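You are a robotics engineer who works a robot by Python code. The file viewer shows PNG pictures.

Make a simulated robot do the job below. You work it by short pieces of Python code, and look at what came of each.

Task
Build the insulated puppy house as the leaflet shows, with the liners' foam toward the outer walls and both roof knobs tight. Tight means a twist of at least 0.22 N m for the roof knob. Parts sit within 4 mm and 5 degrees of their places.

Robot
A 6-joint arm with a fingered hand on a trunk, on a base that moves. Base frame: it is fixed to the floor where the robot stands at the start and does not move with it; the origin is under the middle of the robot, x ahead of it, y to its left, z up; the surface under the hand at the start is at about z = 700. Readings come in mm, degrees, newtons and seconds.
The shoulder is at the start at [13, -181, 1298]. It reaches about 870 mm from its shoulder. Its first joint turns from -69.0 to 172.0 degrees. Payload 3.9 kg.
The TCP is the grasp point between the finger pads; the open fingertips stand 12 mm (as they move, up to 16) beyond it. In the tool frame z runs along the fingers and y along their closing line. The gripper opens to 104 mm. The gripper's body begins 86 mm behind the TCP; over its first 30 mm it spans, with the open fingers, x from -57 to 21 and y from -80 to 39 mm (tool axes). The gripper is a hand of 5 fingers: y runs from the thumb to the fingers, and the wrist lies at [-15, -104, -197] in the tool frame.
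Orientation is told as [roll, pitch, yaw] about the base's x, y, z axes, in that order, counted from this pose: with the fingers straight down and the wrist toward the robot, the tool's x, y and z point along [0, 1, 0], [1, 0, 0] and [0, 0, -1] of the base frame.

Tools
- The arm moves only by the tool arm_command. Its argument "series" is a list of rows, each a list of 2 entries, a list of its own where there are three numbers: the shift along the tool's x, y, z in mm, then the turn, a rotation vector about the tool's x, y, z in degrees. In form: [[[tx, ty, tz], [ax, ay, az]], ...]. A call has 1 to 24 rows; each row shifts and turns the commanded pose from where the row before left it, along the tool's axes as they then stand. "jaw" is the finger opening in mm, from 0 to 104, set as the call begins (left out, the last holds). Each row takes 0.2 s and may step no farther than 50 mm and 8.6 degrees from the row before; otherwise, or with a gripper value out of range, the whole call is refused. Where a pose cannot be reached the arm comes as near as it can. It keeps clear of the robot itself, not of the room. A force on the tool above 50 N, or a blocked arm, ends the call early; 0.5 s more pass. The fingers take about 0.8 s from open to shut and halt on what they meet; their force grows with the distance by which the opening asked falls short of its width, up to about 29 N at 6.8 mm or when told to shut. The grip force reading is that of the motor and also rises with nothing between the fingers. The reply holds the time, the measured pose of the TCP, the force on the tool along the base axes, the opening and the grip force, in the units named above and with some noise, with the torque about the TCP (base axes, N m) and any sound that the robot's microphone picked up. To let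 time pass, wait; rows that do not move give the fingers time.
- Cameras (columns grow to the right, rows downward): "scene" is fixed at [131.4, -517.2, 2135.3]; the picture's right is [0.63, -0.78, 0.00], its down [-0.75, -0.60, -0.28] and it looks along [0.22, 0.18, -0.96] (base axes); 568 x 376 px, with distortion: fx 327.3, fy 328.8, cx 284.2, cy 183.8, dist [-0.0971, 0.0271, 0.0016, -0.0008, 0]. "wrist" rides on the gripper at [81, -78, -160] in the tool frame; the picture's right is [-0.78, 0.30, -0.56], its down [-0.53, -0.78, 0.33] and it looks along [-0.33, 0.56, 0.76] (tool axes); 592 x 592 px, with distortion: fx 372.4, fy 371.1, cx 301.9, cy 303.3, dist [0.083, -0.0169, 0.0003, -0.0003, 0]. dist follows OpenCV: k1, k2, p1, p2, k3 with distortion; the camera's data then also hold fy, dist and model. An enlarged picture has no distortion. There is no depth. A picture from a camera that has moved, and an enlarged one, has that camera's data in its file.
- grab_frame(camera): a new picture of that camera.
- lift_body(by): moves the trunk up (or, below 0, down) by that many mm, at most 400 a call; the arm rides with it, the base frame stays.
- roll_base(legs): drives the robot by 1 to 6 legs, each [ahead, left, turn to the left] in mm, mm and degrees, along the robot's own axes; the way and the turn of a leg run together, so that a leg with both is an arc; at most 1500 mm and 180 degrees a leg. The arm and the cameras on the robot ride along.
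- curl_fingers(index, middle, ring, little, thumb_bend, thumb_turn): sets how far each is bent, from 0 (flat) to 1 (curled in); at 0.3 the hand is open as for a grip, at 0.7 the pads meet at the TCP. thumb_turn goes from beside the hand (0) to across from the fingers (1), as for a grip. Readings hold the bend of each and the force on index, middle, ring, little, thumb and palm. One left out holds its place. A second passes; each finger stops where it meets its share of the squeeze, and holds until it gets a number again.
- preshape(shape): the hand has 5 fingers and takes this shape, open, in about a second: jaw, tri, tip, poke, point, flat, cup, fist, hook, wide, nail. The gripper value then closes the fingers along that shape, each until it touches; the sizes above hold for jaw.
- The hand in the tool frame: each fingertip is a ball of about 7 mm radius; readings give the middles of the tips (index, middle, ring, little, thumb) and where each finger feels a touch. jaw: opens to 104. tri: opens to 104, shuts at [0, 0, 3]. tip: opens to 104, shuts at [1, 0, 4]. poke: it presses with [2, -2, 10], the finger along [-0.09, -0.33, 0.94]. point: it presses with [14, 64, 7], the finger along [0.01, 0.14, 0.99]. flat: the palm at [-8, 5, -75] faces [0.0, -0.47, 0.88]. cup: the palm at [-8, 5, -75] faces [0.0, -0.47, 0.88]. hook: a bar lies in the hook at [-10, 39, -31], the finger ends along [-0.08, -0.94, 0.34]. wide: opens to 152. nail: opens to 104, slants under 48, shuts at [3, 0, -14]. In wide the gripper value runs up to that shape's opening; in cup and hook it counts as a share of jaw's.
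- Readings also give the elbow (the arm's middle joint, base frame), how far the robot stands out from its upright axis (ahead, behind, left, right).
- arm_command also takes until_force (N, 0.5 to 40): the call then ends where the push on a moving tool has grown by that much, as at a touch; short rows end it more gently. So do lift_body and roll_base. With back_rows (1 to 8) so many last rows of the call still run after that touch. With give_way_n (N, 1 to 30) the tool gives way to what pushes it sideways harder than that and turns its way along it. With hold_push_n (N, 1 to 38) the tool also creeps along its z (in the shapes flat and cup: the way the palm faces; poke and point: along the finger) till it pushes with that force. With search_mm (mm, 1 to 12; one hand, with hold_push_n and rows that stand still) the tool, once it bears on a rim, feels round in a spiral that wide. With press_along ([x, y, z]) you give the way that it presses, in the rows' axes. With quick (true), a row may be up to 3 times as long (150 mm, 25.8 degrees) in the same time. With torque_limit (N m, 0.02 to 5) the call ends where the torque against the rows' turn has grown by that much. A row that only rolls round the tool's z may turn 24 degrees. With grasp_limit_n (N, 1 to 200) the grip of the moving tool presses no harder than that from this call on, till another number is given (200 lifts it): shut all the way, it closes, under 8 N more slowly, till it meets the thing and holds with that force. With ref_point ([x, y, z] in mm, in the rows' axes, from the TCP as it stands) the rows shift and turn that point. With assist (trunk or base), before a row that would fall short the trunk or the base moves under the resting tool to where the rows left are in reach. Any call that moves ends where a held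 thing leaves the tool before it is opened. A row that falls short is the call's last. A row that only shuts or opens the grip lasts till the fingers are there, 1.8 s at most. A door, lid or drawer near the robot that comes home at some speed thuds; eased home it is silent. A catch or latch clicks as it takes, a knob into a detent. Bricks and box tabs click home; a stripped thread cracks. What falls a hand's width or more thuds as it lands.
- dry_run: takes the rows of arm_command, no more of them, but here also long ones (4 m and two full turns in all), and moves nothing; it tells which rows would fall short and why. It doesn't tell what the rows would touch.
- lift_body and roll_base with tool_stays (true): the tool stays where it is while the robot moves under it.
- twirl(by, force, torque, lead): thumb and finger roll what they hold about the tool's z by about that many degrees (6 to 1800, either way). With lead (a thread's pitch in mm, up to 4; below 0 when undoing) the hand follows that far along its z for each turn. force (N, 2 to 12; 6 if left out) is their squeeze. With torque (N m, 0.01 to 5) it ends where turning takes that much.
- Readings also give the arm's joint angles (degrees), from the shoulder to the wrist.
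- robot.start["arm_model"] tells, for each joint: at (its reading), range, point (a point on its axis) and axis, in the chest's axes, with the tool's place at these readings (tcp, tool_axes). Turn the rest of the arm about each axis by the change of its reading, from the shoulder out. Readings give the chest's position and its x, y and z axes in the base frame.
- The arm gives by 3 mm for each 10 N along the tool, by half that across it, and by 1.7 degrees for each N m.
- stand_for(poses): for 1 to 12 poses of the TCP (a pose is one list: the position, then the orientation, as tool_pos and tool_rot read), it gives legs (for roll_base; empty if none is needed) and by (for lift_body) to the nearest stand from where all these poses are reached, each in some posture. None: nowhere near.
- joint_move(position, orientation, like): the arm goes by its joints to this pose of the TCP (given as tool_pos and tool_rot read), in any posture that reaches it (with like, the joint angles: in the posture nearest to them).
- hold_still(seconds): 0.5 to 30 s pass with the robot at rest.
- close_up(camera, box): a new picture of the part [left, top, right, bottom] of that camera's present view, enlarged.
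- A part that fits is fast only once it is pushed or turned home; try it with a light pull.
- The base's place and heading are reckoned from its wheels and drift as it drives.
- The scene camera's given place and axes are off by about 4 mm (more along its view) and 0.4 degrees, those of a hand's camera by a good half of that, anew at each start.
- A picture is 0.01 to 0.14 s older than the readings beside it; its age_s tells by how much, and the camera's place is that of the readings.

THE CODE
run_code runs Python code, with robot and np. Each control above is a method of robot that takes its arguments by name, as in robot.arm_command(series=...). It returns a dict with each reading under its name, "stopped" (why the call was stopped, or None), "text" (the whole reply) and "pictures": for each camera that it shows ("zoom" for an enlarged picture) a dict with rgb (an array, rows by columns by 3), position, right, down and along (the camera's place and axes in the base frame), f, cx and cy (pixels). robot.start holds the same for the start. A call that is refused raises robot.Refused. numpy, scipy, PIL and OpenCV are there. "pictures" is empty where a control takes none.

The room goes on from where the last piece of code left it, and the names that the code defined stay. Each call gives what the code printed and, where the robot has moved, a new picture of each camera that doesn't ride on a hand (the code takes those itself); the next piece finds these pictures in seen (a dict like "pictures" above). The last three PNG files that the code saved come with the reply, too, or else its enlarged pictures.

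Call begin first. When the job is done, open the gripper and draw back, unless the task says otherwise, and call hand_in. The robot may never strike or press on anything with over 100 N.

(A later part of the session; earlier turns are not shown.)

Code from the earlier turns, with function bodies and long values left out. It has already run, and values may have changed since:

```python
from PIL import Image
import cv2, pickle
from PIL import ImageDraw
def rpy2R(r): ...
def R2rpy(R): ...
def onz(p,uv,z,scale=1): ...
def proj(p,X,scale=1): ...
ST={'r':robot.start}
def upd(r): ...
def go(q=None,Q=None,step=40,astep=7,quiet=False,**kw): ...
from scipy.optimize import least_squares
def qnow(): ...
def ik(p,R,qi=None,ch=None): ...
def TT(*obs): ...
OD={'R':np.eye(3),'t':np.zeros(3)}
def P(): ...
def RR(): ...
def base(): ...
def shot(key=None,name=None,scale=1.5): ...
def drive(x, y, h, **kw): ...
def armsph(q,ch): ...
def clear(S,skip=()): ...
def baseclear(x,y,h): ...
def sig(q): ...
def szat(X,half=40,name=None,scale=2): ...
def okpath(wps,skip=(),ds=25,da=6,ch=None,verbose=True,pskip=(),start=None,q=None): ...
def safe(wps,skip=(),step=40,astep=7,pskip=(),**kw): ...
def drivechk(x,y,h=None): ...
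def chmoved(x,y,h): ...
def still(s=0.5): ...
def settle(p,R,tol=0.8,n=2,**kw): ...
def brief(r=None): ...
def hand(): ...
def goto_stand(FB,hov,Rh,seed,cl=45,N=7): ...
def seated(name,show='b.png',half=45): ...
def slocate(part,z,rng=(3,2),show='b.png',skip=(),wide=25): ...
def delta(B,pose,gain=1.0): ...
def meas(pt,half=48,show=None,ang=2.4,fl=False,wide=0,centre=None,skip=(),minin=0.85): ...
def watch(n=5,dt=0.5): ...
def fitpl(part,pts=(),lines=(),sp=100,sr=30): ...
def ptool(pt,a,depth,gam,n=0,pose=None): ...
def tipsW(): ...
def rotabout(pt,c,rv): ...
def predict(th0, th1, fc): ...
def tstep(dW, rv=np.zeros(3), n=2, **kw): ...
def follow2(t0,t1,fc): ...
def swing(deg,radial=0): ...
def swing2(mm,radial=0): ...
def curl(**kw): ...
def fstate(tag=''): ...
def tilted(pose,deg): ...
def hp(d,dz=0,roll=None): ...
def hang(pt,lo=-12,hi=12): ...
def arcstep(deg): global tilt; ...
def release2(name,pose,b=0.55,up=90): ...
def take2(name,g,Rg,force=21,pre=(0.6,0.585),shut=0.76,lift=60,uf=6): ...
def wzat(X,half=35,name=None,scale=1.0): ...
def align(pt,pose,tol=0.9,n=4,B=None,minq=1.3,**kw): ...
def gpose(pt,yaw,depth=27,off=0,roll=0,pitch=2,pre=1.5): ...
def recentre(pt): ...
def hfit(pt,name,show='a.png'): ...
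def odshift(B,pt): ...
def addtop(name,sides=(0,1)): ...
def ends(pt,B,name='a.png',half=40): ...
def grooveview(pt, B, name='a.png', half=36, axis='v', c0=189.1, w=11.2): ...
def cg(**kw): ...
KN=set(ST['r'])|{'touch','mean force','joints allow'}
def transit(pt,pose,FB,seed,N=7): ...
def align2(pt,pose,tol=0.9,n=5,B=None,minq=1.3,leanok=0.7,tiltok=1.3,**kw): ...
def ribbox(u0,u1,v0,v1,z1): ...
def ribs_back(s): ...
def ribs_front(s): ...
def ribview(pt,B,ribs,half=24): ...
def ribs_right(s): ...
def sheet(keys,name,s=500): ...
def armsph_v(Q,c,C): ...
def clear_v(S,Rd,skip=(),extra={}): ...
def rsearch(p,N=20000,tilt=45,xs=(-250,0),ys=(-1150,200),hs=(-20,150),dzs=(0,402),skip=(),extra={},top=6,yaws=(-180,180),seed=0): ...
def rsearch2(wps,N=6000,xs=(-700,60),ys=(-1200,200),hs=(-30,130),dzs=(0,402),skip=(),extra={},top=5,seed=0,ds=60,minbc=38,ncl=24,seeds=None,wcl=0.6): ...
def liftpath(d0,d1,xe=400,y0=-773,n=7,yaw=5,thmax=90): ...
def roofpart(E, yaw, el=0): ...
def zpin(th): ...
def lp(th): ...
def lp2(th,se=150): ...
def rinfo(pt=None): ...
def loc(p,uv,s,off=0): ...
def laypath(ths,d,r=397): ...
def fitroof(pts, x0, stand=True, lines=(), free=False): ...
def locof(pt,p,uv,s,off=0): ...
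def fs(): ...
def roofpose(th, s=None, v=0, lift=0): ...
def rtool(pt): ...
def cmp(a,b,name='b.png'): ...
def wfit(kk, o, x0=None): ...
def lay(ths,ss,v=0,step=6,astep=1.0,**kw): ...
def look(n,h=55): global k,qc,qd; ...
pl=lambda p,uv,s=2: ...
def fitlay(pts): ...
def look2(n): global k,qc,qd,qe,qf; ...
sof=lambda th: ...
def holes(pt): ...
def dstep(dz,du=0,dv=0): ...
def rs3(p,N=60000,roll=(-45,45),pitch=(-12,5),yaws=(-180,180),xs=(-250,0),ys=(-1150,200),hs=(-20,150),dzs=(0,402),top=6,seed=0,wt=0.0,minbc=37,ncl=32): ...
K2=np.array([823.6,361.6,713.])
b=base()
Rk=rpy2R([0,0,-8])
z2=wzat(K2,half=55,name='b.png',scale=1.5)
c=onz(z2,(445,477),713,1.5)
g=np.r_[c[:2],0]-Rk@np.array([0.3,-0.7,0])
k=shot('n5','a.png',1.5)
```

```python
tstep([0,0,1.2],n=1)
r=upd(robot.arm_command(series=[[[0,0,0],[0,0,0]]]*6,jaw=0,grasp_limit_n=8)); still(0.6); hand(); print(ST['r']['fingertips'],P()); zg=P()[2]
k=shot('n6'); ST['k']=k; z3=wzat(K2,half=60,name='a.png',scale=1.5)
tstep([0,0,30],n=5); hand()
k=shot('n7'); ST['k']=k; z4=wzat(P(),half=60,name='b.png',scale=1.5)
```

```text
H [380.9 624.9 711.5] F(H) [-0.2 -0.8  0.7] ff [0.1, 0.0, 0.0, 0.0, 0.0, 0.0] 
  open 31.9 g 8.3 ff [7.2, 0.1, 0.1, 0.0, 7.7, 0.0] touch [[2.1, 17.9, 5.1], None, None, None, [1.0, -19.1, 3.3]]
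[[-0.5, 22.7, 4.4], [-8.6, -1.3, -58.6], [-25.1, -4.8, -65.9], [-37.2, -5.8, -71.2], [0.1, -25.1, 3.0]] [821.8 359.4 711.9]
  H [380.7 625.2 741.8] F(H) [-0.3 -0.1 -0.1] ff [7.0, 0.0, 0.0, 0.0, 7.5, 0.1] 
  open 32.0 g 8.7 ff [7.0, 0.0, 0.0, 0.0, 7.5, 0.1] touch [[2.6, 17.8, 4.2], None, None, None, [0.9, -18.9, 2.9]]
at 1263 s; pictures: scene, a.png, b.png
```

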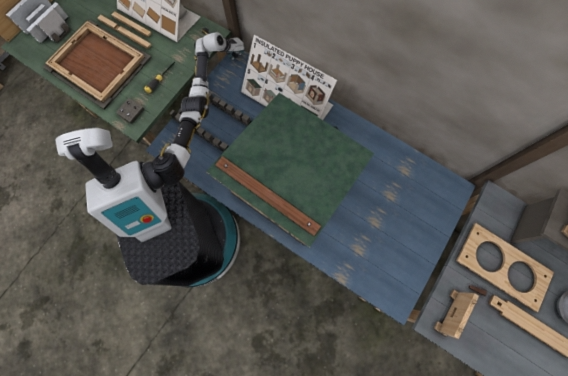

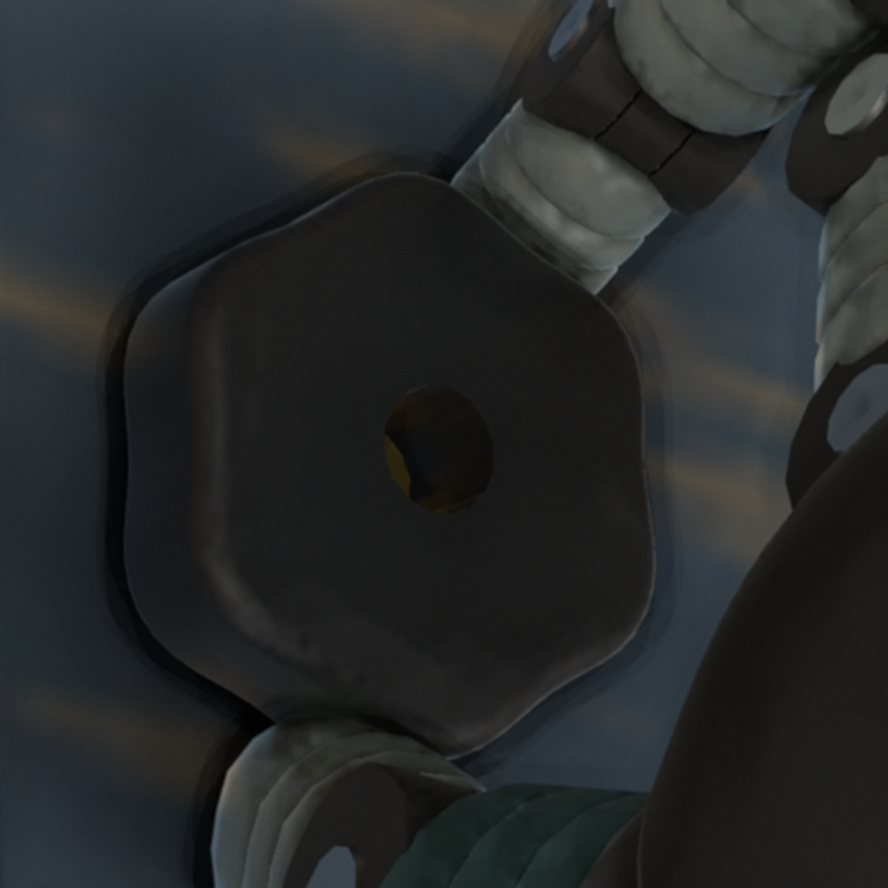

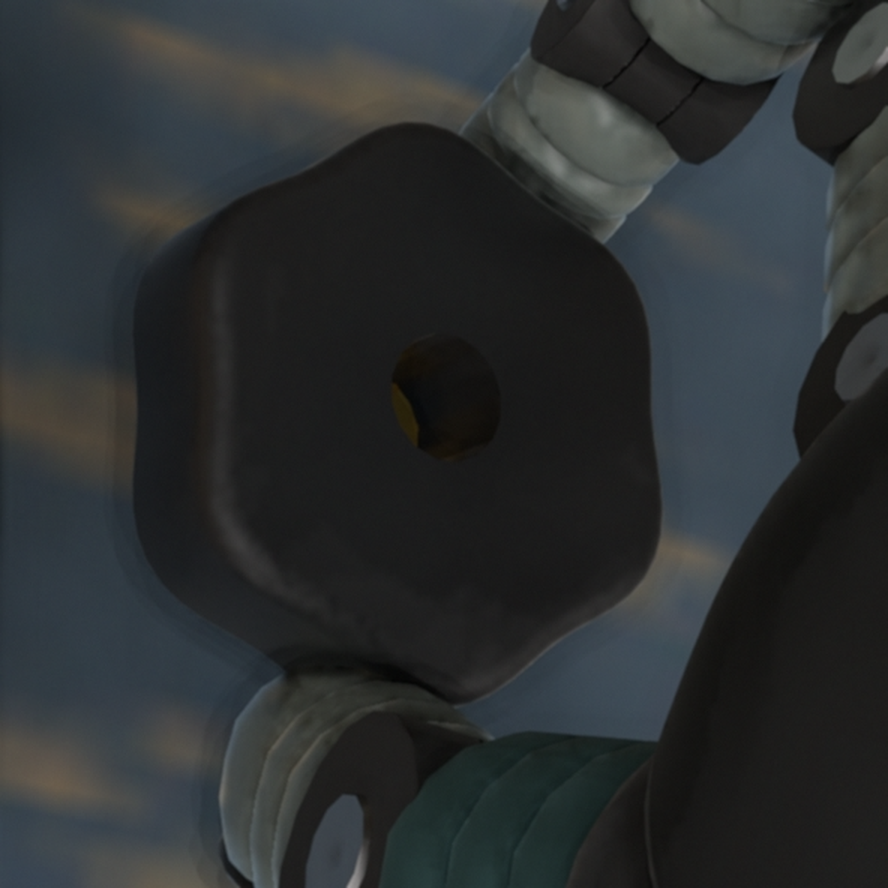

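```python
X=onz(z4,(446,397),P()[2]+1.1,1.5); KT=RR().T@(X-P()); print('knob top centre in tool',KT)
SL=np.array([299.6,-118.2,1057.]); SR=np.array([319.6,-470.3,1057.])
for yw in (10,40):
    print(yw); r=rsearch2([(SL+[0,0,60],rpy2R([0,0,yw])),(SL,rpy2R([0,0,yw+40])),(SL,rpy2R([0,0,yw-40]))],N=5000,xs=(-600,-50),ys=(-700,300),hs=(0,100),dzs=(0,200),top=5,ncl=25,seeds=[[45,25,80,0,-80,30]],ds=40)
```

```text
knob top centre in tool [ 2.2  2.8 -1.1]
10
  29 [-473.  -85.   33.   21.] m29 s75 cl64 studL [ 53.  23.  68.   8. -86.  12.] [ 54.  14.  52. -21. -84.  52.]
  27 [-440. -308.   50.   12.] m27 s80 cl64 studL [ 51.  19.  68.  -5. -88.  28.] [ 57.  12.  43. -28. -88.  69.]
  27 [-485. -255.   52.   48.] m27 s76 cl64 studL [ 54.  30.  66.   4. -88.  24.] [ 60.  21.  44. -22. -88.  63.]
  26 [-404. -382.   52.   20.] m26 s68 cl64 studL [ 55.  11.  65. -13. -89.  31.] [ 62.   6.  35. -33. -89.  75.]
  26 [-515. -241.   56.   82.] m26 s66 cl64 studL [ 60.  37.  62.   8. -89.  21.] [ 64.  28.  41. -20. -88.  60.]
40
  29 [-350. -527.   66.   22.] m29 s82 cl64 studL [ 54.  18.  66.   2. -86.  15.] [ 57.  10.  47. -25. -84.  56.]
  29 [-297. -638.   85.    1.] m29 s77 cl64 studL [ 46.  32.  69.   6. -85.  29.] [ 54.  23.  45. -21. -86.  67.]
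  28 [-356. -549.   75.   20.] m28 s81 cl64 studL [ 49.  31.  71.  10. -87.  20.] [ 52.  21.  52. -19. -87.  58.]
  28 [-404. -382.   52.   20.] m28 s75 cl64 studL [ 53.  18.  71.  10. -87.   4.] [ 51.   9.  58. -20. -83.  44.]
  27 [-427. -266.   50.    4.] m27 s81 cl64 studL [ 41.  33.  82.  27. -88.   4.] [ 39.  21.  74.  -7. -87.  40.]
at 1263 s; pictures: none, as the robot has not moved
```

```python
safe([(K2+[-15,0,90],Rk),(K2+[-40,0,150],Rk)],step=25)
assert drivechk(-320,70)>20
drive(-320,70,base()[2])
safe([(P()+[-50,-10,0],rpy2R([0,0,15]))]); 
upd(robot.lift_body(by=335)); brief(); hand(); print(qnow(),ST['r']['trunk travel left (down, up)'])
FB=(-430,-290,50); Rs=rpy2R([0,0,20])
goto_stand(FB,SL+[0,0,80],Rs,[51,19,68,0,-88,20],N=4); hand()
k=shot('n8','a.png',1.5)
```

```text
check: margin 21 err 0 sig 49 dq 4 arm 40 green 28  q [ 86.  32.  51. -14. -94.  40.]
t 1265.6 W [785.5 361.5 864.1] H [344.8 628.9 864.1] rpy [ 0.1  0.  -8.1] F [0.2 0.3 0.5] M [-0.01, 0.02, 0.0] open 31.4 g 8.2  
drive: arm 70 rack 8 part 1000000000  base 45
t 1268.1 W [503.1 368.6 863.1] H [ 63.2 651.4 863.1] rpy [-0.3 -0.2 -8.1] F [-0.1 -0.5 -0.4] M [0.0, 0.0, 0.0] open 31.4 g 8.5  
base [-322.4   72.6   64.3] stands out [665.0, 317.0, 291.0, 660.0]
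  check: margin 12 err 0 sig 81 dq 9 arm 73 rack 8  q [  70.   41.   81.   11. -103.   29.]
t 1270.1 W [454.1 358.9 861.5] H [ 13.8 644.4 861.5] rpy [ 0.1  0.  15. ] F [-0.1 -0.5 -1. ] M [-0.01, -0.01, 0.0] open 32.7 g 8.1  
t 1274.8 W [ 453.5  360.5 1197.4] H [  13.3  646.  1197.4] rpy [ 0.2 -0.1 15. ] F [-1.  -0.5  0.2] M [-0.02, -0.05, -0.03] open 31.7 g 7.9  
  open 31.7 g 7.9 ff [7.0, 0.1, 0.1, 0.0, 7.5, 0.1] touch [[0.7, 18.1, 3.5], None, None, None, [0.5, -18.7, 2.3]]
[ 66.4  29.4  52.4  -3.6 -87.2  24.4] [-444.0, 13.0]
hover q [ 48.9  22.9  77.6   4.6 -92.5  18.8] 6.438886815874523e-05
  check: margin 23 err 0 sig 80 dq 3 arm 238 roof 7  q [ 49.  23.  77.   5. -92.  19.]
t 1277.2 W [ 345.1  416.5 1134.9] H [ -91.9  707.9 1134.9] rpy [-0.1  0.3 34.3] F [-0.1 -0.7 -0.6] M [-0.04, 0.01, 0.0] open 31.7 g 7.5  
drive: arm 116 studL 32 part 1000000000  base 289
t 1281.1 W [ 300.9 -111.6 1135.8] H [-164.8  183.  1135.8] rpy [-0.1  0.  20.5] F [ 0.2 -0.3  0.2] M [-0.02, 0.01, -0.04] open 31.9 g 8.0  
base [-421.7 -285.9   50.2] stands out [646.0, 317.0, 291.0, 515.0]
  open 31.9 g 8.0 ff [7.0, 0.1, 0.0, 0.1, 7.4, 0.0] touch [[1.9, 18.0, 3.2], None, None, None, [0.5, -18.9, 2.9]]
at 1281 s; pictures: scene, a.png
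```

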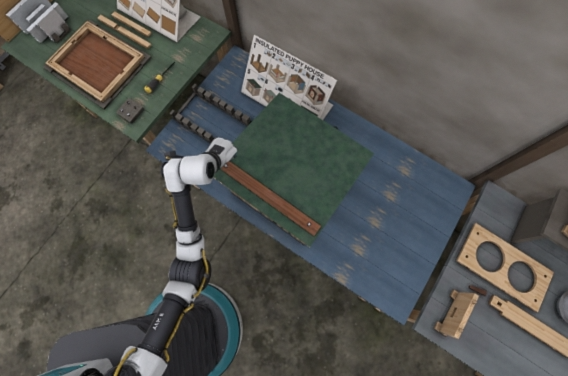

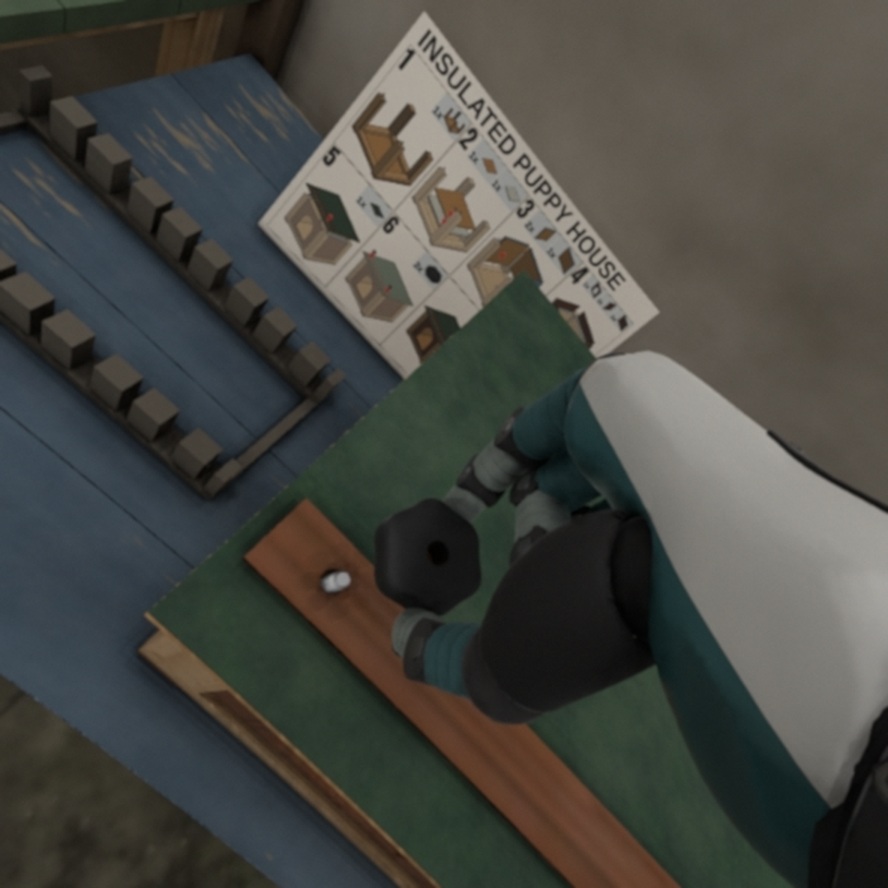

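```python
ST['k']=k; X0=onz(k,(342,579),1057,1.5); print(X0)
za=wzat(X0,half=25,name='a.png',scale=1)
safe([(X0+Rs@np.array([-45,-60,0])+[0,0,35],Rs)]); still(0.5)
k=shot('n9','c.png',1.5); ST['k']=k; zb=wzat(X0,half=25,name='b.png',scale=1)
```

```text
[ 305.3 -104.4 1057. ]
  check: margin 21 err 0 sig 123 dq 5 arm 76 studL 32  q [ 31.  32.  96.  14. -94.  27.]
t 1282.0 W [ 264.7 -168.3 1090.6] H [-204.1  128.4 1090.6] rpy [-0.  -0.1 20. ] F [ 0.1 -0.3 -0.2] M [-0.04, -0.01, 0.01] open 31.9 g 8.3
at 1283 s; pictures: scene, a.png, c.png, b.png
```

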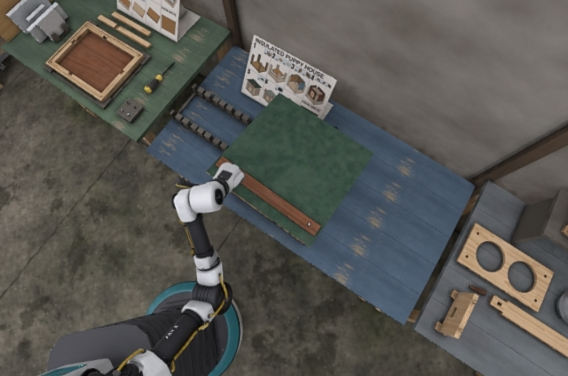

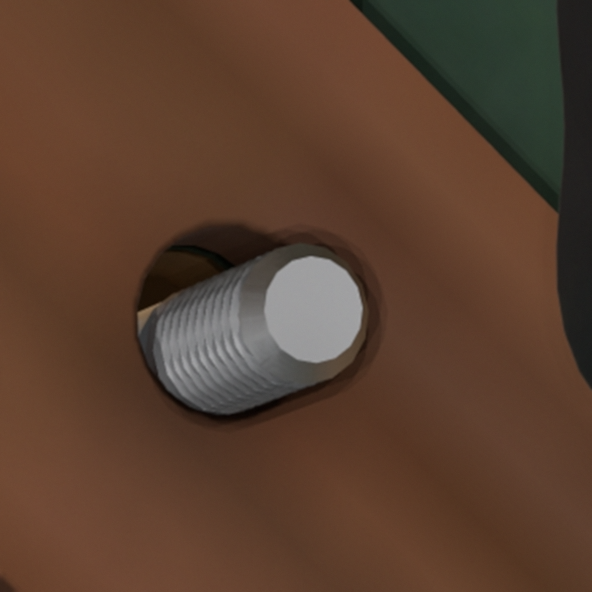

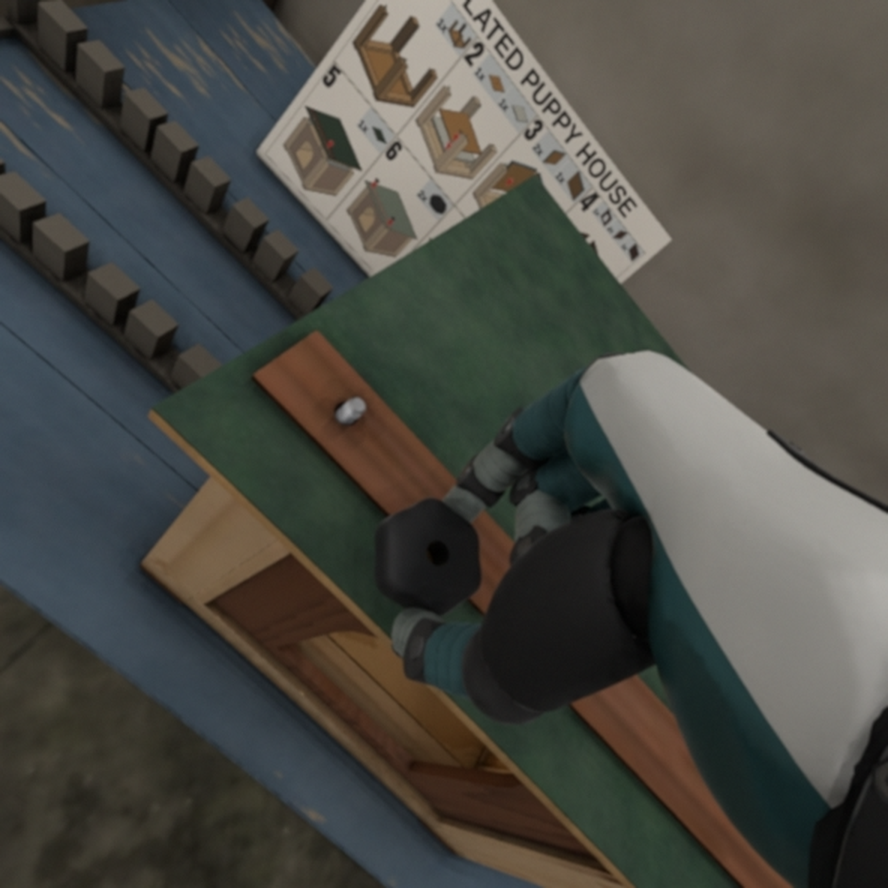

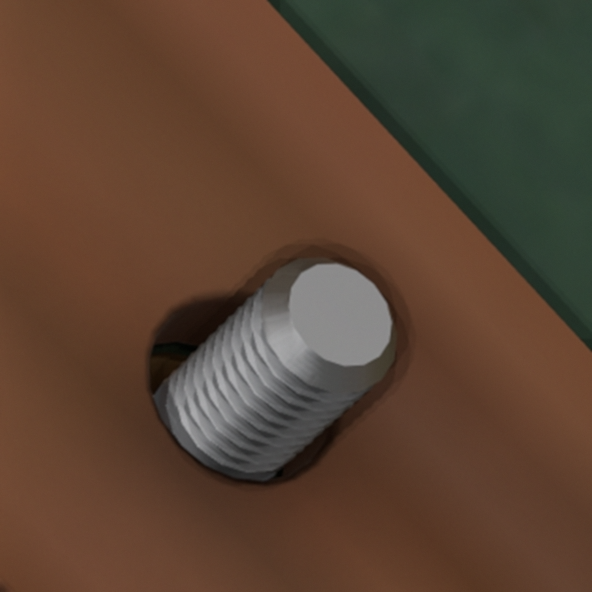

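```python
XS=TT((za,(314,309),1),(zb,(340,314),1))
for zz in (1055,1057,1059): print(zz,onz(za,(314,309),zz),onz(zb,(340,314),zz))
safe([(np.r_[XS[:2],1057]+Rs@np.array([-24,0,0])-Rs@np.r_[KT[:2],0]+[0,0,22],Rs)],step=20); still(0.6)
k=shot('n10'); ST['k']=k; zc=wzat((XS+P())/2,half=55,name='a.png',scale=1.5)
```

```text
[ 306.7 -105.7 1055.8] [0.8, 0.8]
1055 [ 306.4 -105.2 1055. ] [ 308.1 -106.3 1055. ]
1057 [ 305.6 -104.9 1057. ] [ 306.6 -106.4 1057. ]
1059 [ 304.7 -104.5 1059. ] [ 305.1 -106.5 1059. ]
  check: margin 22 err 0 sig 119 dq 7 arm 62 studL 29  q [ 42.  26.  76.   8. -85.  20.]
t 1283.8 W [ 313.4 -130.5 1080. ] H [-153.4  163.5 1080. ] rpy [ 0.   0.1 20. ] F [ 0.6 -0.  -0.6] M [-0.01, -0.03, -0.01] open 31.9 g 8.3
at 1284 s; pictures: scene, a.png
```

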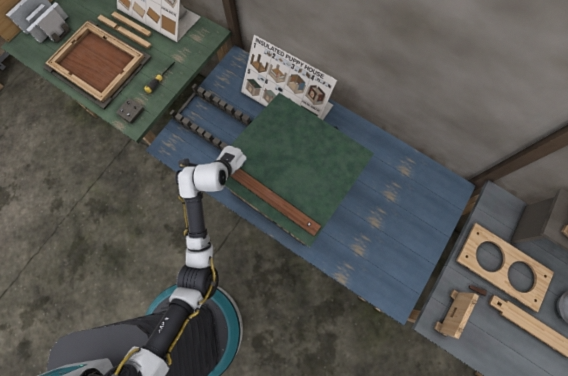

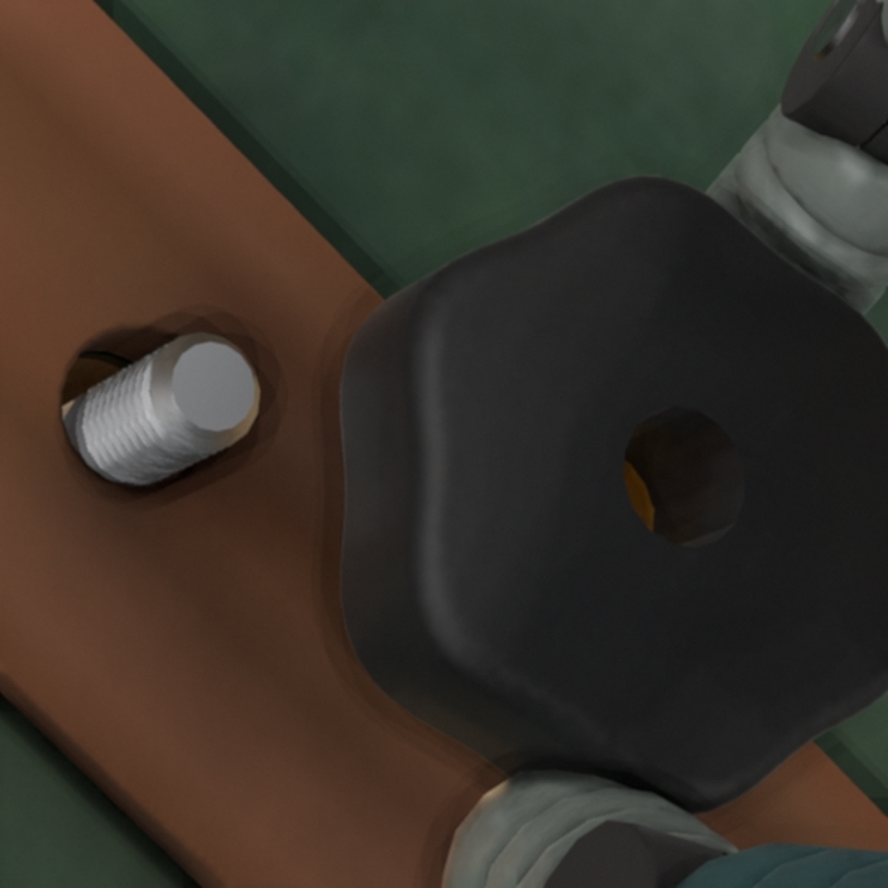

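```python
xs=onz(zc,(215,387),1056.5,1.5); xk=onz(zc,(685,477),P()[2]+1.1,1.5); KT=RR().T@(xk-P()); print(xs,xk,KT)
g=xs-Rs@KT; g[2]=1075
go(g,Rs,step=8); settle(g,Rs); print(P()-g)
r=go(g-[0,0,14],Rs,step=2,until_force=2.5); still(0.6); print(P()-g,P(),ST['r']['mean force'],ST['r']['moment']); hand()
k=shot('n11'); ST['k']=k; zd=wzat(P(),half=60,name='a.png',scale=1.5); qs=szat(SL,half=12,name='b.png')
```

```text
[ 306.4 -105.7 1056.5] [ 314.2 -127.4 1081.1] [ 2.7  1.8 -1.1]
t 1285.4 W [ 305.6 -110.9 1073.5] H [-160.2  183.4 1073.5] rpy [-0.1  0.1 20. ] F [-0.4  0.8 -0.4] M [-0.04, -0.04, -0.01] open 31.9 g 8.1  
[1.3 0.3 1.4]
t 1288.2 W [ 304.6 -109.9 1068.7] H [-161.   184.5 1068.7] rpy [ 0.   0.1 20. ] F [ 0.1 -0.8  0.7] M [-0.01, -0.03, 0.0] open 31.6 g 8.1 STOP: stopped in row 6: the force on the tool changed by as much as was asked; the commanded pose now lies on the row's line, as far along as the tool got
[-1.1 -1.2 -6.3] [ 304.5 -110.1 1068.7] [0.2, -0.13, 0.82] [0.01, 0.03, 0.02]
  open 31.2 g 8.3 ff [7.4, 0.0, 0.0, 0.1, 7.5, 0.0] touch [[2.4, 17.9, 4.1], None, None, None, [1.2, -19.4, 3.0]]
at 1289 s; pictures: scene, a.png, b.png
```

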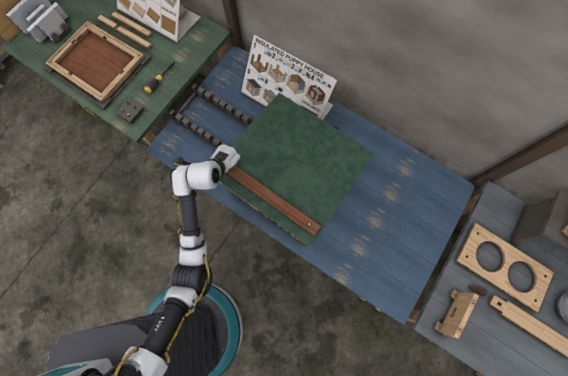

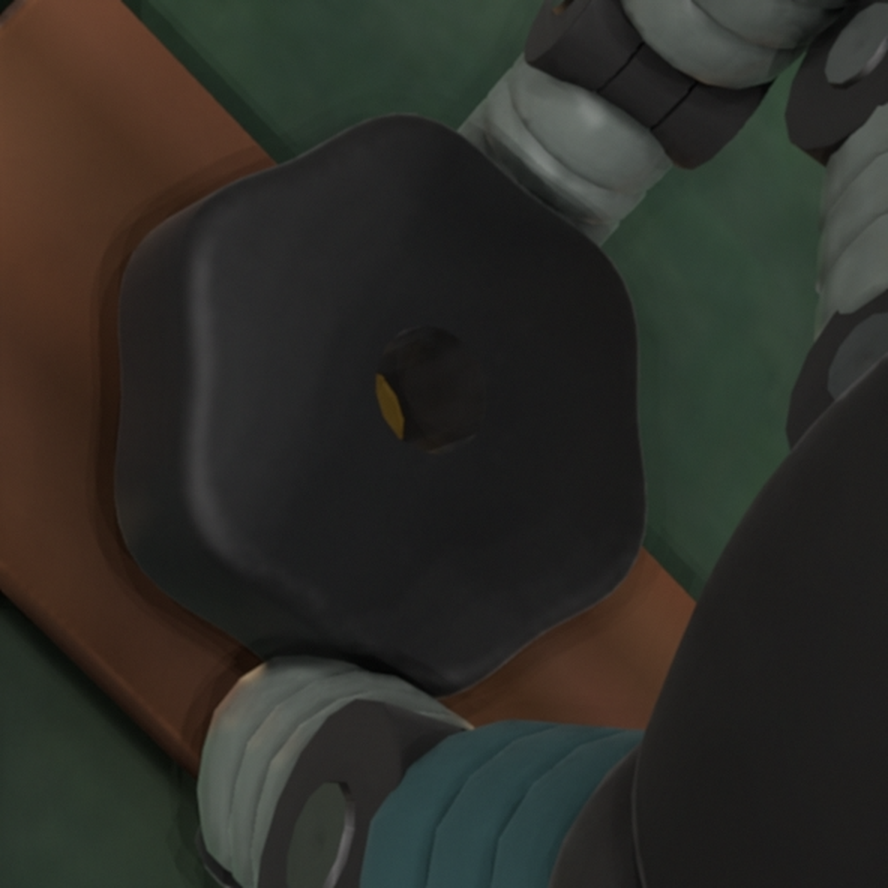

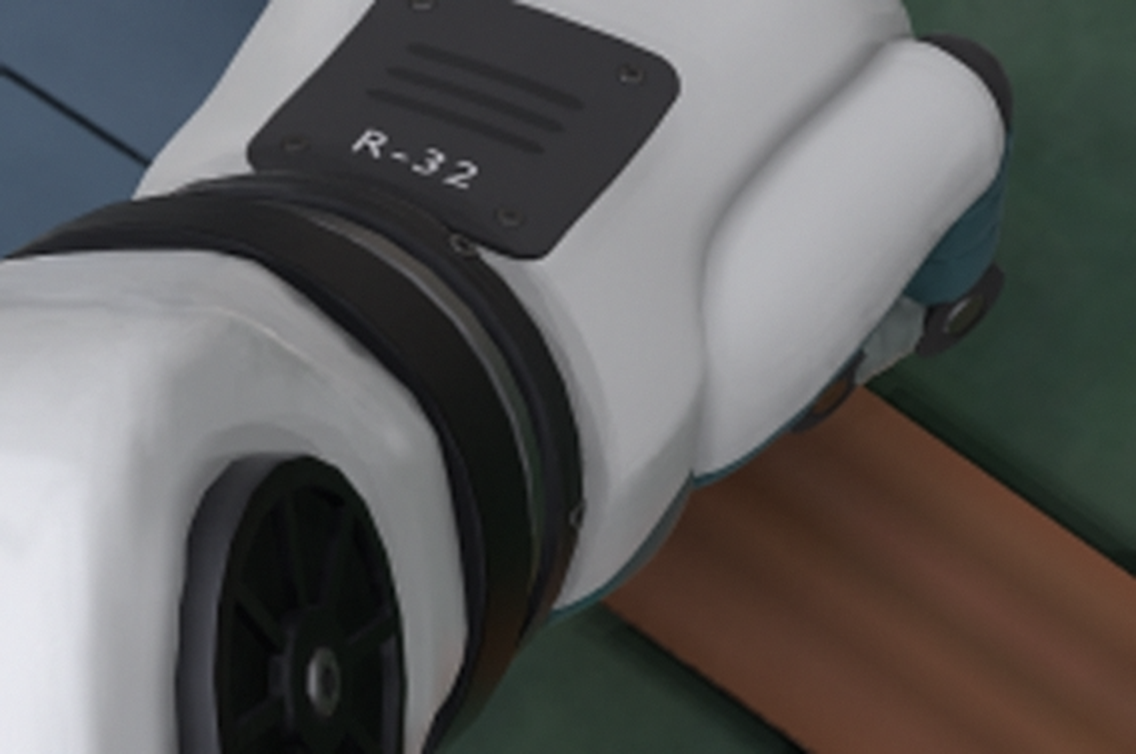

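```python
def probe(d):
    R=RR(); rows=[[[float(x) for x in R.T@np.array(d,float)],[0,0,0]]]+[[[0,0,0],[0,0,0]]]*4
    r=upd(robot.arm_command(series=rows)); print('  ',np.array(d),'pos',P()-g0,'F',(OD['R']@np.array(r['mean force'])).round(1),'tips',r['fingertips'][0],r['fingertips'][4],r['stopped'] or '')
g0=g.copy(); g0[2]=1068.7
for d in ([0,0,-0.5],[1.1,1.2,0],[0,0,-0.5],[1,0,0],[-1,1,0]): probe(d)
```

```text
[ 0.   0.  -0.5] pos [-0.3  0.1  0.2] F [0.4 0.2 0.4] tips [0.2, 22.1, 4.4] [-0.1, -24.6, 2.9] 
   [1.1 1.2 0. ] pos [1.5 1.2 0.9] F [-0.3 -0.2  1.4] tips [0.2, 22.1, 4.4] [-0.1, -24.6, 2.9] 
   [ 0.   0.  -0.5] pos [1.7 1.6 0.7] F [-0.2 -0.6  1.8] tips [0.2, 22.1, 4.4] [-0.1, -24.6, 2.9] 
   [1 0 0] pos [1.8 1.5 0.6] F [-0.3 -0.3  2.4] tips [0.2, 22.1, 4.4] [-0.1, -24.6, 2.9] 
   [-1  1  0] pos [0.3 2.3 0.3] F [ 0.1 -0.6  2.2] tips [0.2, 22.1, 4.4] [-0.1, -24.6, 2.9]
at 1295 s; pictures: scene
```

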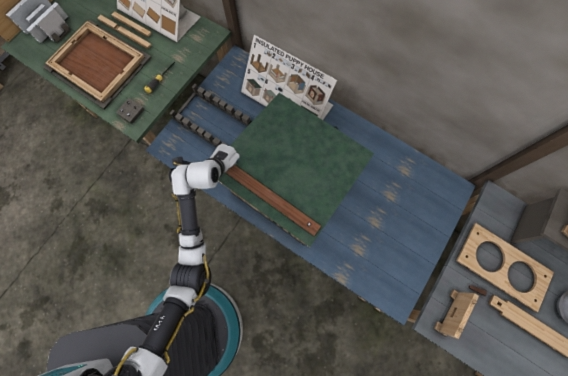

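```python
probe([-0.8,-2.3,0.5])
Z=[[0,0,0],[0,0,0]]
upd(robot.arm_command(series=[Z]*3,grasp_limit_n=12)); hand()
r=upd(robot.arm_command(series=[Z]*4,hold_push_n=4,search_mm=4)); print(r['text']); print(P()-g0)
k=shot('n12'); ST['k']=k; zd=wzat(P(),half=60,name='a.png',scale=1.5)
```

```text
[-0.8 -2.3  0.5] pos [-0.2  0.5  1.5] F [0.1 0.4 1.1] tips [0.2, 22.1, 4.4] [0.8, -23.8, 3.3] 
  open 30.4 g 11.5 ff [10.2, 0.1, 0.0, 0.0, 11.2, 0.1] touch [[1.2, 17.2, 3.7], None, None, None, [1.7, -18.1, 2.3]]
time_s: 1302.9
tool_pos: [288.0, -77.2, 1059.7]
tool_rot: [0.2, -0.7, 23.3]
wrist_force: [0.1, -0.4, 0.3]
mean force: [0.17, -0.12, 1.51]
moment: [0.0, 0.03, -0.02]
opening: 29.8
grasp_force: 11.9
shape: tip
bend: [0.58, 1.0, 1.0, 1.0, 0.58, 1.0]
finger forces: [11.3, 0.0, 0.0, 0.1, 11.9, 0.0]
fingertips: [[-0.9, 21.8, 4.0], [-8.6, -1.3, -58.6], [-24.8, -4.5, -66.2], [-37.2, -5.8, -71.2], [-1.4, -23.1, 3.0]]
touch: [[0.6, 18.5, 3.8], -, -, -, [-0.2, -17.5, 2.8]]
joint angles: [41.7, 22.5, 0.0, 74.7, 4.2, -82.2, 21.5]
elbow: [-46.9, -287.0, 1131.9]
joints allow a turn about the tool's z of: [70.0, -70.0]
the tool went since the first touch: [1.8, -2.5, -8.1]
trunk travel left (down, up): [-443.0, 15.0]
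robot x, y, heading: [-428.1, -294.9, 53.7]
stands out: [649.0, 317.0, 291.0, 518.0]
chest position: [-445.8, -321.1, 1340.1]
chest axes: [[0.5898, 0.8076, -0.0033], [-0.8076, 0.5898, 0.0032], [0.0046, 0.0008, 1.0]]
stops so far: 1
stopped in row 4: it sank and bears again, or is held from two sides; the commanded pose is now the measured one
[ 0.7 -3.1 -9. ]
at 1303 s; pictures: scene, a.png
```

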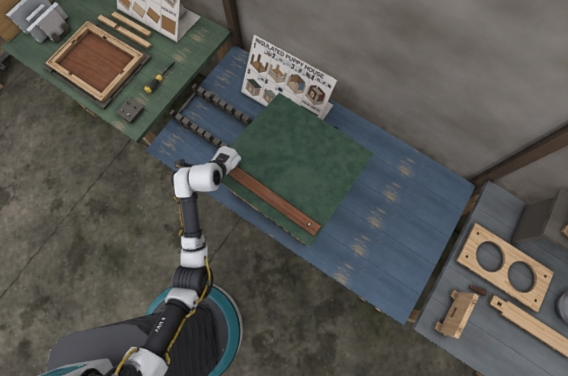

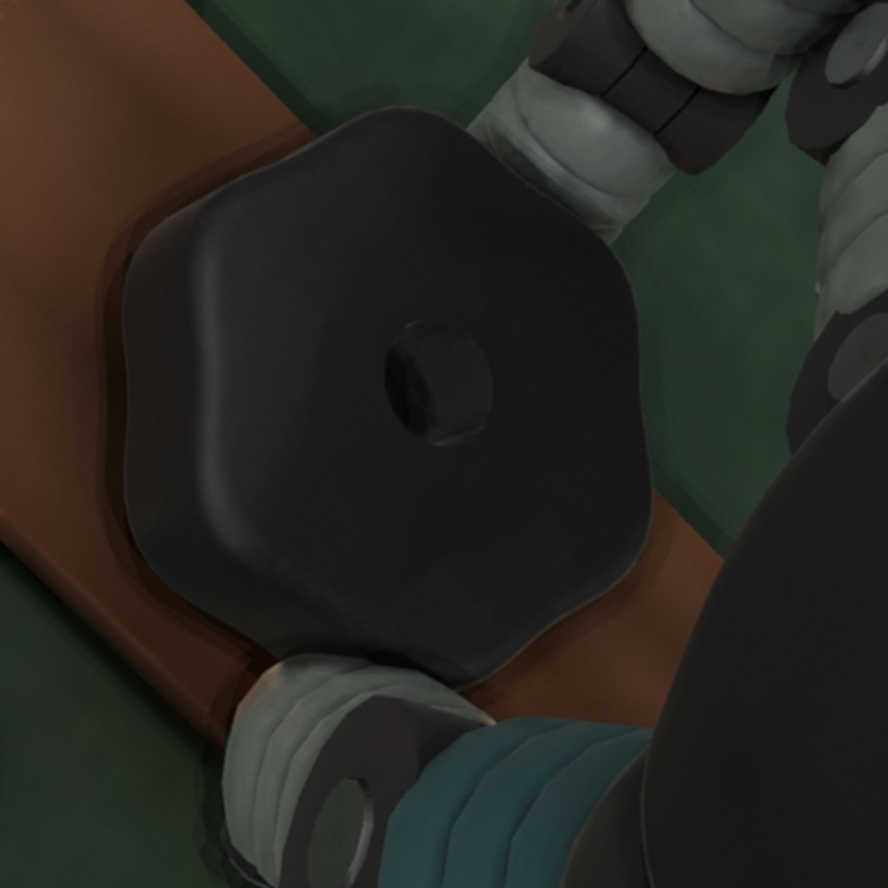

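```python
r=upd(robot.twirl(by=360,force=6,torque=0.1,lead=1.25)); print(r['text']); print(P()-g0)
k=shot('n13'); ST['k']=k; zd=wzat(P(),half=60,name='a.png',scale=1.5)
```

```text
time_s: 1325.4
tool_pos: [287.8, -77.2, 1060.3]
tool_rot: [0.2, -0.7, 23.3]
wrist_force: [-0.7, -0.6, 0.3]
moment: [-0.05, 0.01, 0.02]
opening: 35.5
grasp_force: 0.1
shape: tip
bend: [0.54, 0.96, 0.98, 0.99, 0.58, 1.0]
finger forces: [0.0, 0.0, 0.1, 0.0, 0.0, 0.1]
fingertips: [[4.4, 27.6, 4.6], [-8.9, -3.4, -51.7], [-25.0, -6.4, -58.8], [-36.8, -7.4, -66.5], [-7.0, -26.3, 3.1]]
joint angles: [41.4, 22.5, 0.0, 74.9, 4.3, -82.1, 21.5]
elbow: [-46.4, -288.5, 1131.3]
trunk travel left (down, up): [-443.0, 15.0]
robot x, y, heading: [-428.1, -294.9, 53.7]
stands out: [654.0, 317.0, 291.0, 518.0]
chest position: [-445.5, -320.8, 1340.2]
chest axes: [[0.5898, 0.8075, -0.0037], [-0.8075, 0.5898, 0.0032], [0.0048, 0.001, 1.0]]
stops so far: 1
fingers rolled: 360.0
strokes: 11
[ 0.5 -3.1 -8.4]
at 1325 s; pictures: scene, a.png
```

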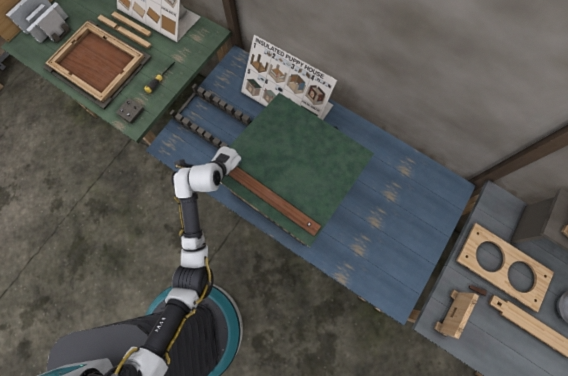

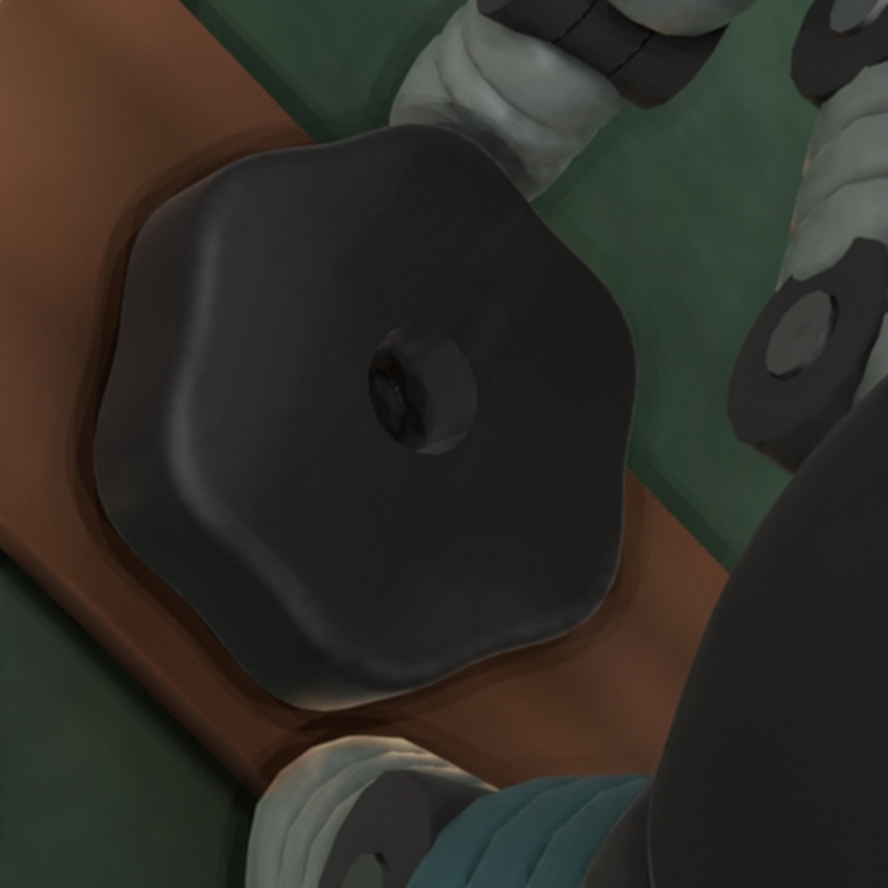

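```python
def tw(by,force=6,torque=0.1,lead=1.25):
    r=upd(robot.twirl(by=by,force=force,torque=torque,lead=lead)); print({a:r[a] for a in r if a not in KN and a!='text'},r['stopped'],'P',P()-g0,'open',r['opening'],'rpy',R2rpy(RR())); return r
def kz(name='a.png'):
    global k,zd
    k=shot('nk'); ST['k']=k; zd=wzat(P(),half=60,name=name,scale=1.5)
r=tw(900); kz()
```

```text
{'fingers rolled': 837.0, 'strokes': 21} the twist at the wrist rose to the torque asked for P [  1.3  -3.5 -11.6] open 41.8 rpy [ 0.2 -0.7 19.8]
at 1369 s; pictures: scene, a.png
```

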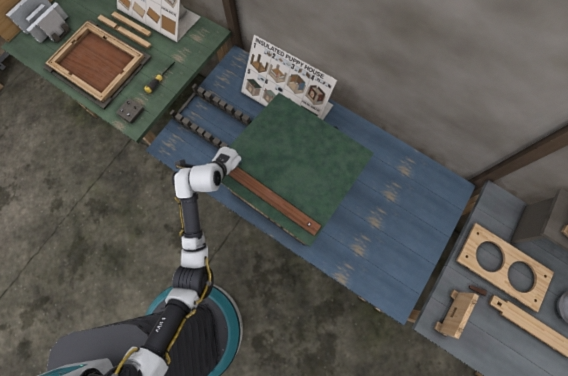

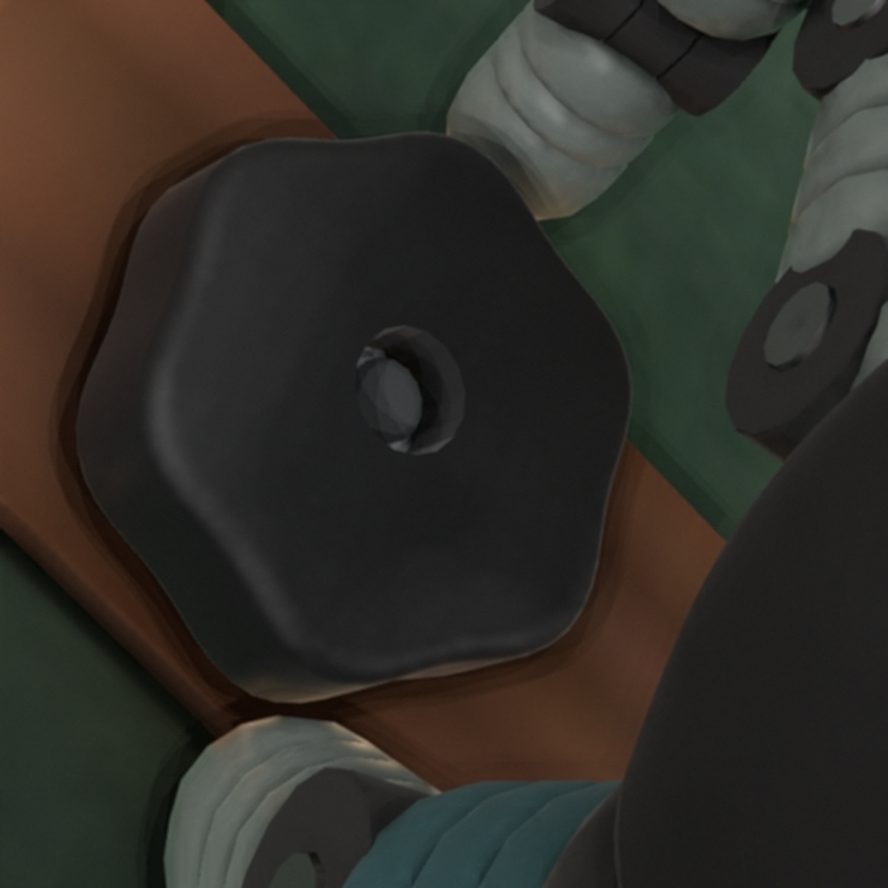

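```python
def kang(zp,uvs,ztop_): 
    pts=np.array([onz(zp,uv,ztop_,1.5) for uv in uvs]); return pts
z_before=zd
r=tw(180,force=10,torque=0.30); print(r['text']); kz()
```

```text
{'fingers rolled': 130.0, 'strokes': 6} the twist at the wrist rose to the torque asked for P [  2.4   0.2 -14.6] open 42.5 rpy [  1.   -1.2 -21.3]
time_s: 1397.8
tool_pos: [289.5, -73.8, 1054.1]
tool_rot: [1.0, -1.2, -17.8]
wrist_force: [1.2, -0.6, 1.1]
mean force: [0.43, 0.06, 0.86]
moment: [-0.02, 0.05, 0.0]
opening: 42.5
grasp_force: 0.0
shape: tip
bend: [0.56, 1.0, 1.0, 1.0, 0.51, 1.0]
finger forces: [0.0, 0.0, 0.0, 0.0, 1.0, 0.1]
fingertips: [[1.2, 24.8, 3.0], [-8.8, -2.0, -59.3], [-25.4, -4.0, -65.0], [-36.9, -6.9, -69.8], [-6.4, -33.9, 2.2]]
touch: [-, -, -, -, [-2.4, -37.7, 10.9]]
joint angles: [49.7, 13.4, 0.0, 57.6, -24.5, -88.3, 59.5]
elbow: [-63.8, -230.0, 1153.4]
trunk travel left (down, up): [-443.0, 15.0]
robot x, y, heading: [-428.1, -294.9, 53.7]
stands out: [640.0, 317.0, 291.0, 499.0]
chest position: [-445.8, -320.5, 1340.2]
chest axes: [[0.5898, 0.8076, -0.0037], [-0.8076, 0.5898, 0.0029], [0.0045, 0.0012, 1.0]]
stops so far: 1
fingers rolled: 130.0
strokes: 6
stopped: the twist at the wrist rose to the torque asked for
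at 1398 s; pictures: scene, a.png
```

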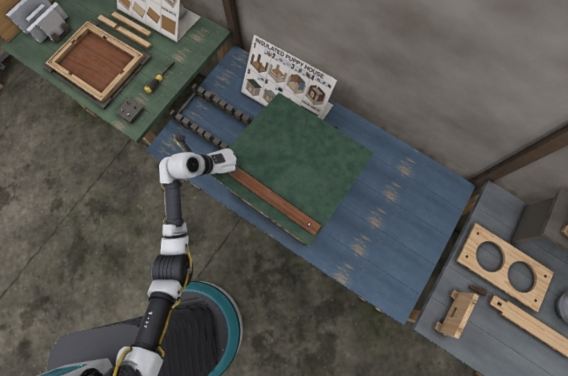

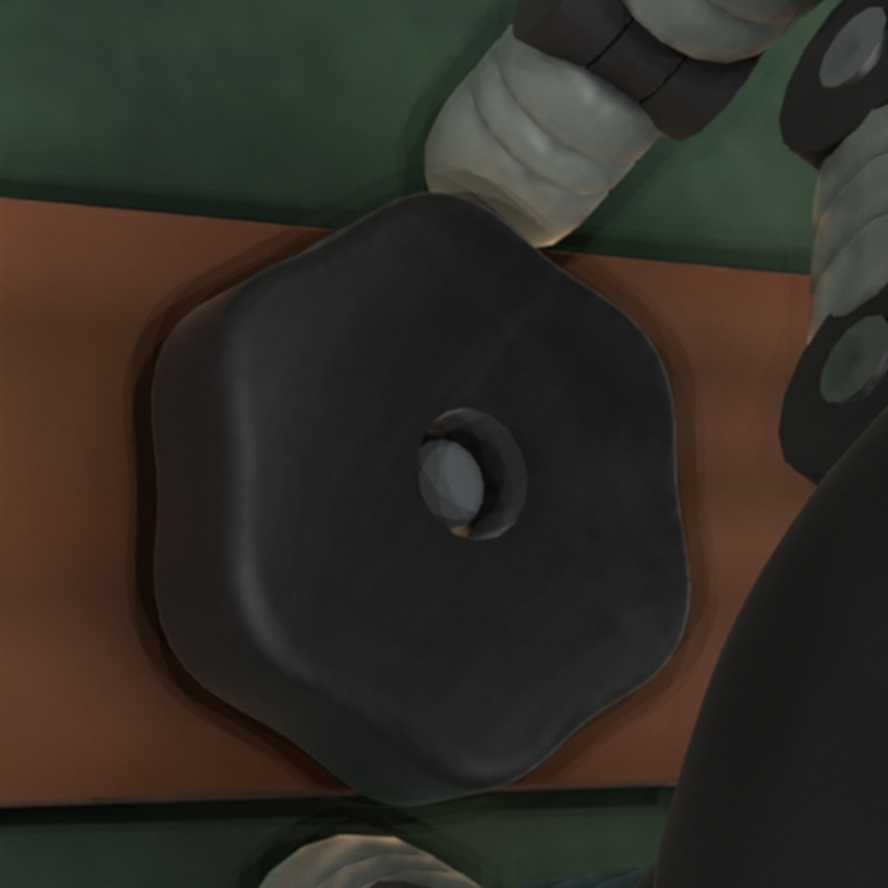

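```python
def knobfit(zp,c0,ztop_=1057.0,show=None):
    # fit a six-lobed outline to the dark knob: top outline on the far side, bottom outline on the near side
    im=cv2.GaussianBlur(zp['rgb'].astype(np.float32),(0,0),1.2); H_,W_=im.shape[:2]; cam=zp['position']
    th=np.radians(np.arange(0,360,3.)); D=np.c_[np.cos(th),np.sin(th),0*th]; far=D[:,:2]@((c0-cam)[:2]/np.linalg.norm((c0-cam)[:2])); pts=[]
    for d,f in zip(D,far):
        if abs(f)<0.35: continue
        zz=ztop_-1.5 if f>0 else ztop_-12; rr=np.arange(14,25,0.05); X=np.r_[c0[:2],zz]+rr[:,None]*d; u=proj(zp,X)
        if u.min()<1 or u.max()>W_-2: continue
        v=np.array([cv2.remap(im[...,ch],u[:,0].astype(np.float32)[None],u[:,1].astype(np.float32)[None],cv2.INTER_LINEAR)[0] for ch in range(3)]).T
        sat=np.abs(v[:,0]-v[:,2])+np.abs(v[:,1]-v[:,2])+np.abs(v[:,0]-v[:,1]); g=np.convolve(sat,np.r_[np.ones(6),-np.ones(6)],'same'); g[:8]=0;g[-8:]=0
        i=np.argmax(g>0.5*g.max()); i=i+np.argmax(g[i:i+12]); pts.append(X[i])
    pts=np.array(pts)
    def f(x): e=pts[:,:2]-x[:2]; return np.linalg.norm(e,axis=1)-(x[3]+x[4]*np.cos(6*(np.arctan2(e[:,1],e[:,0])-np.radians(x[2]))))
    s=min((least_squares(f,[c0[0],c0[1],a,19,1.3],loss='cauchy',f_scale=0.2) for a in (0,20,40)),key=lambda s:s.cost); x=s.x
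    if x[4]<0: x[2]+=30;x[4]*=-1
    x[2]%=60; print('  knob centre',x[:2],'corner at %.1f'%x[2],'r %.1f+%.1f'%tuple(x[3:]),'res %.2f'%np.median(np.abs(s.fun)))
    if show:
        I=Image.fromarray(zp['rgb']).resize((888,888)); Dr=ImageDraw.Draw(I)
        for u in proj(zp,pts,1.5): Dr.ellipse([u[0]-2,u[1]-2,u[0]+2,u[1]+2],fill=(0,255,0))
        I.save(show)
    return x
cb=onz(z_before,(411,390),1057,1.5); ca=onz(zd,(472,474),1057,1.5); print(cb,ca)
xb=knobfit(z_before,cb); xa=knobfit(zd,ca,show='a.png')
```

```text
[ 307.8 -107.5 1057. ] [ 305.6 -108.6 1057. ]
  knob centre [ 308.2 -107.5] corner at 24.0 r 19.3+1.0 res 0.08
  knob centre [ 305.8 -109. ] corner at 2.6 r 19.4+1.0 res 0.05
at 1398 s; pictures: a.png
```

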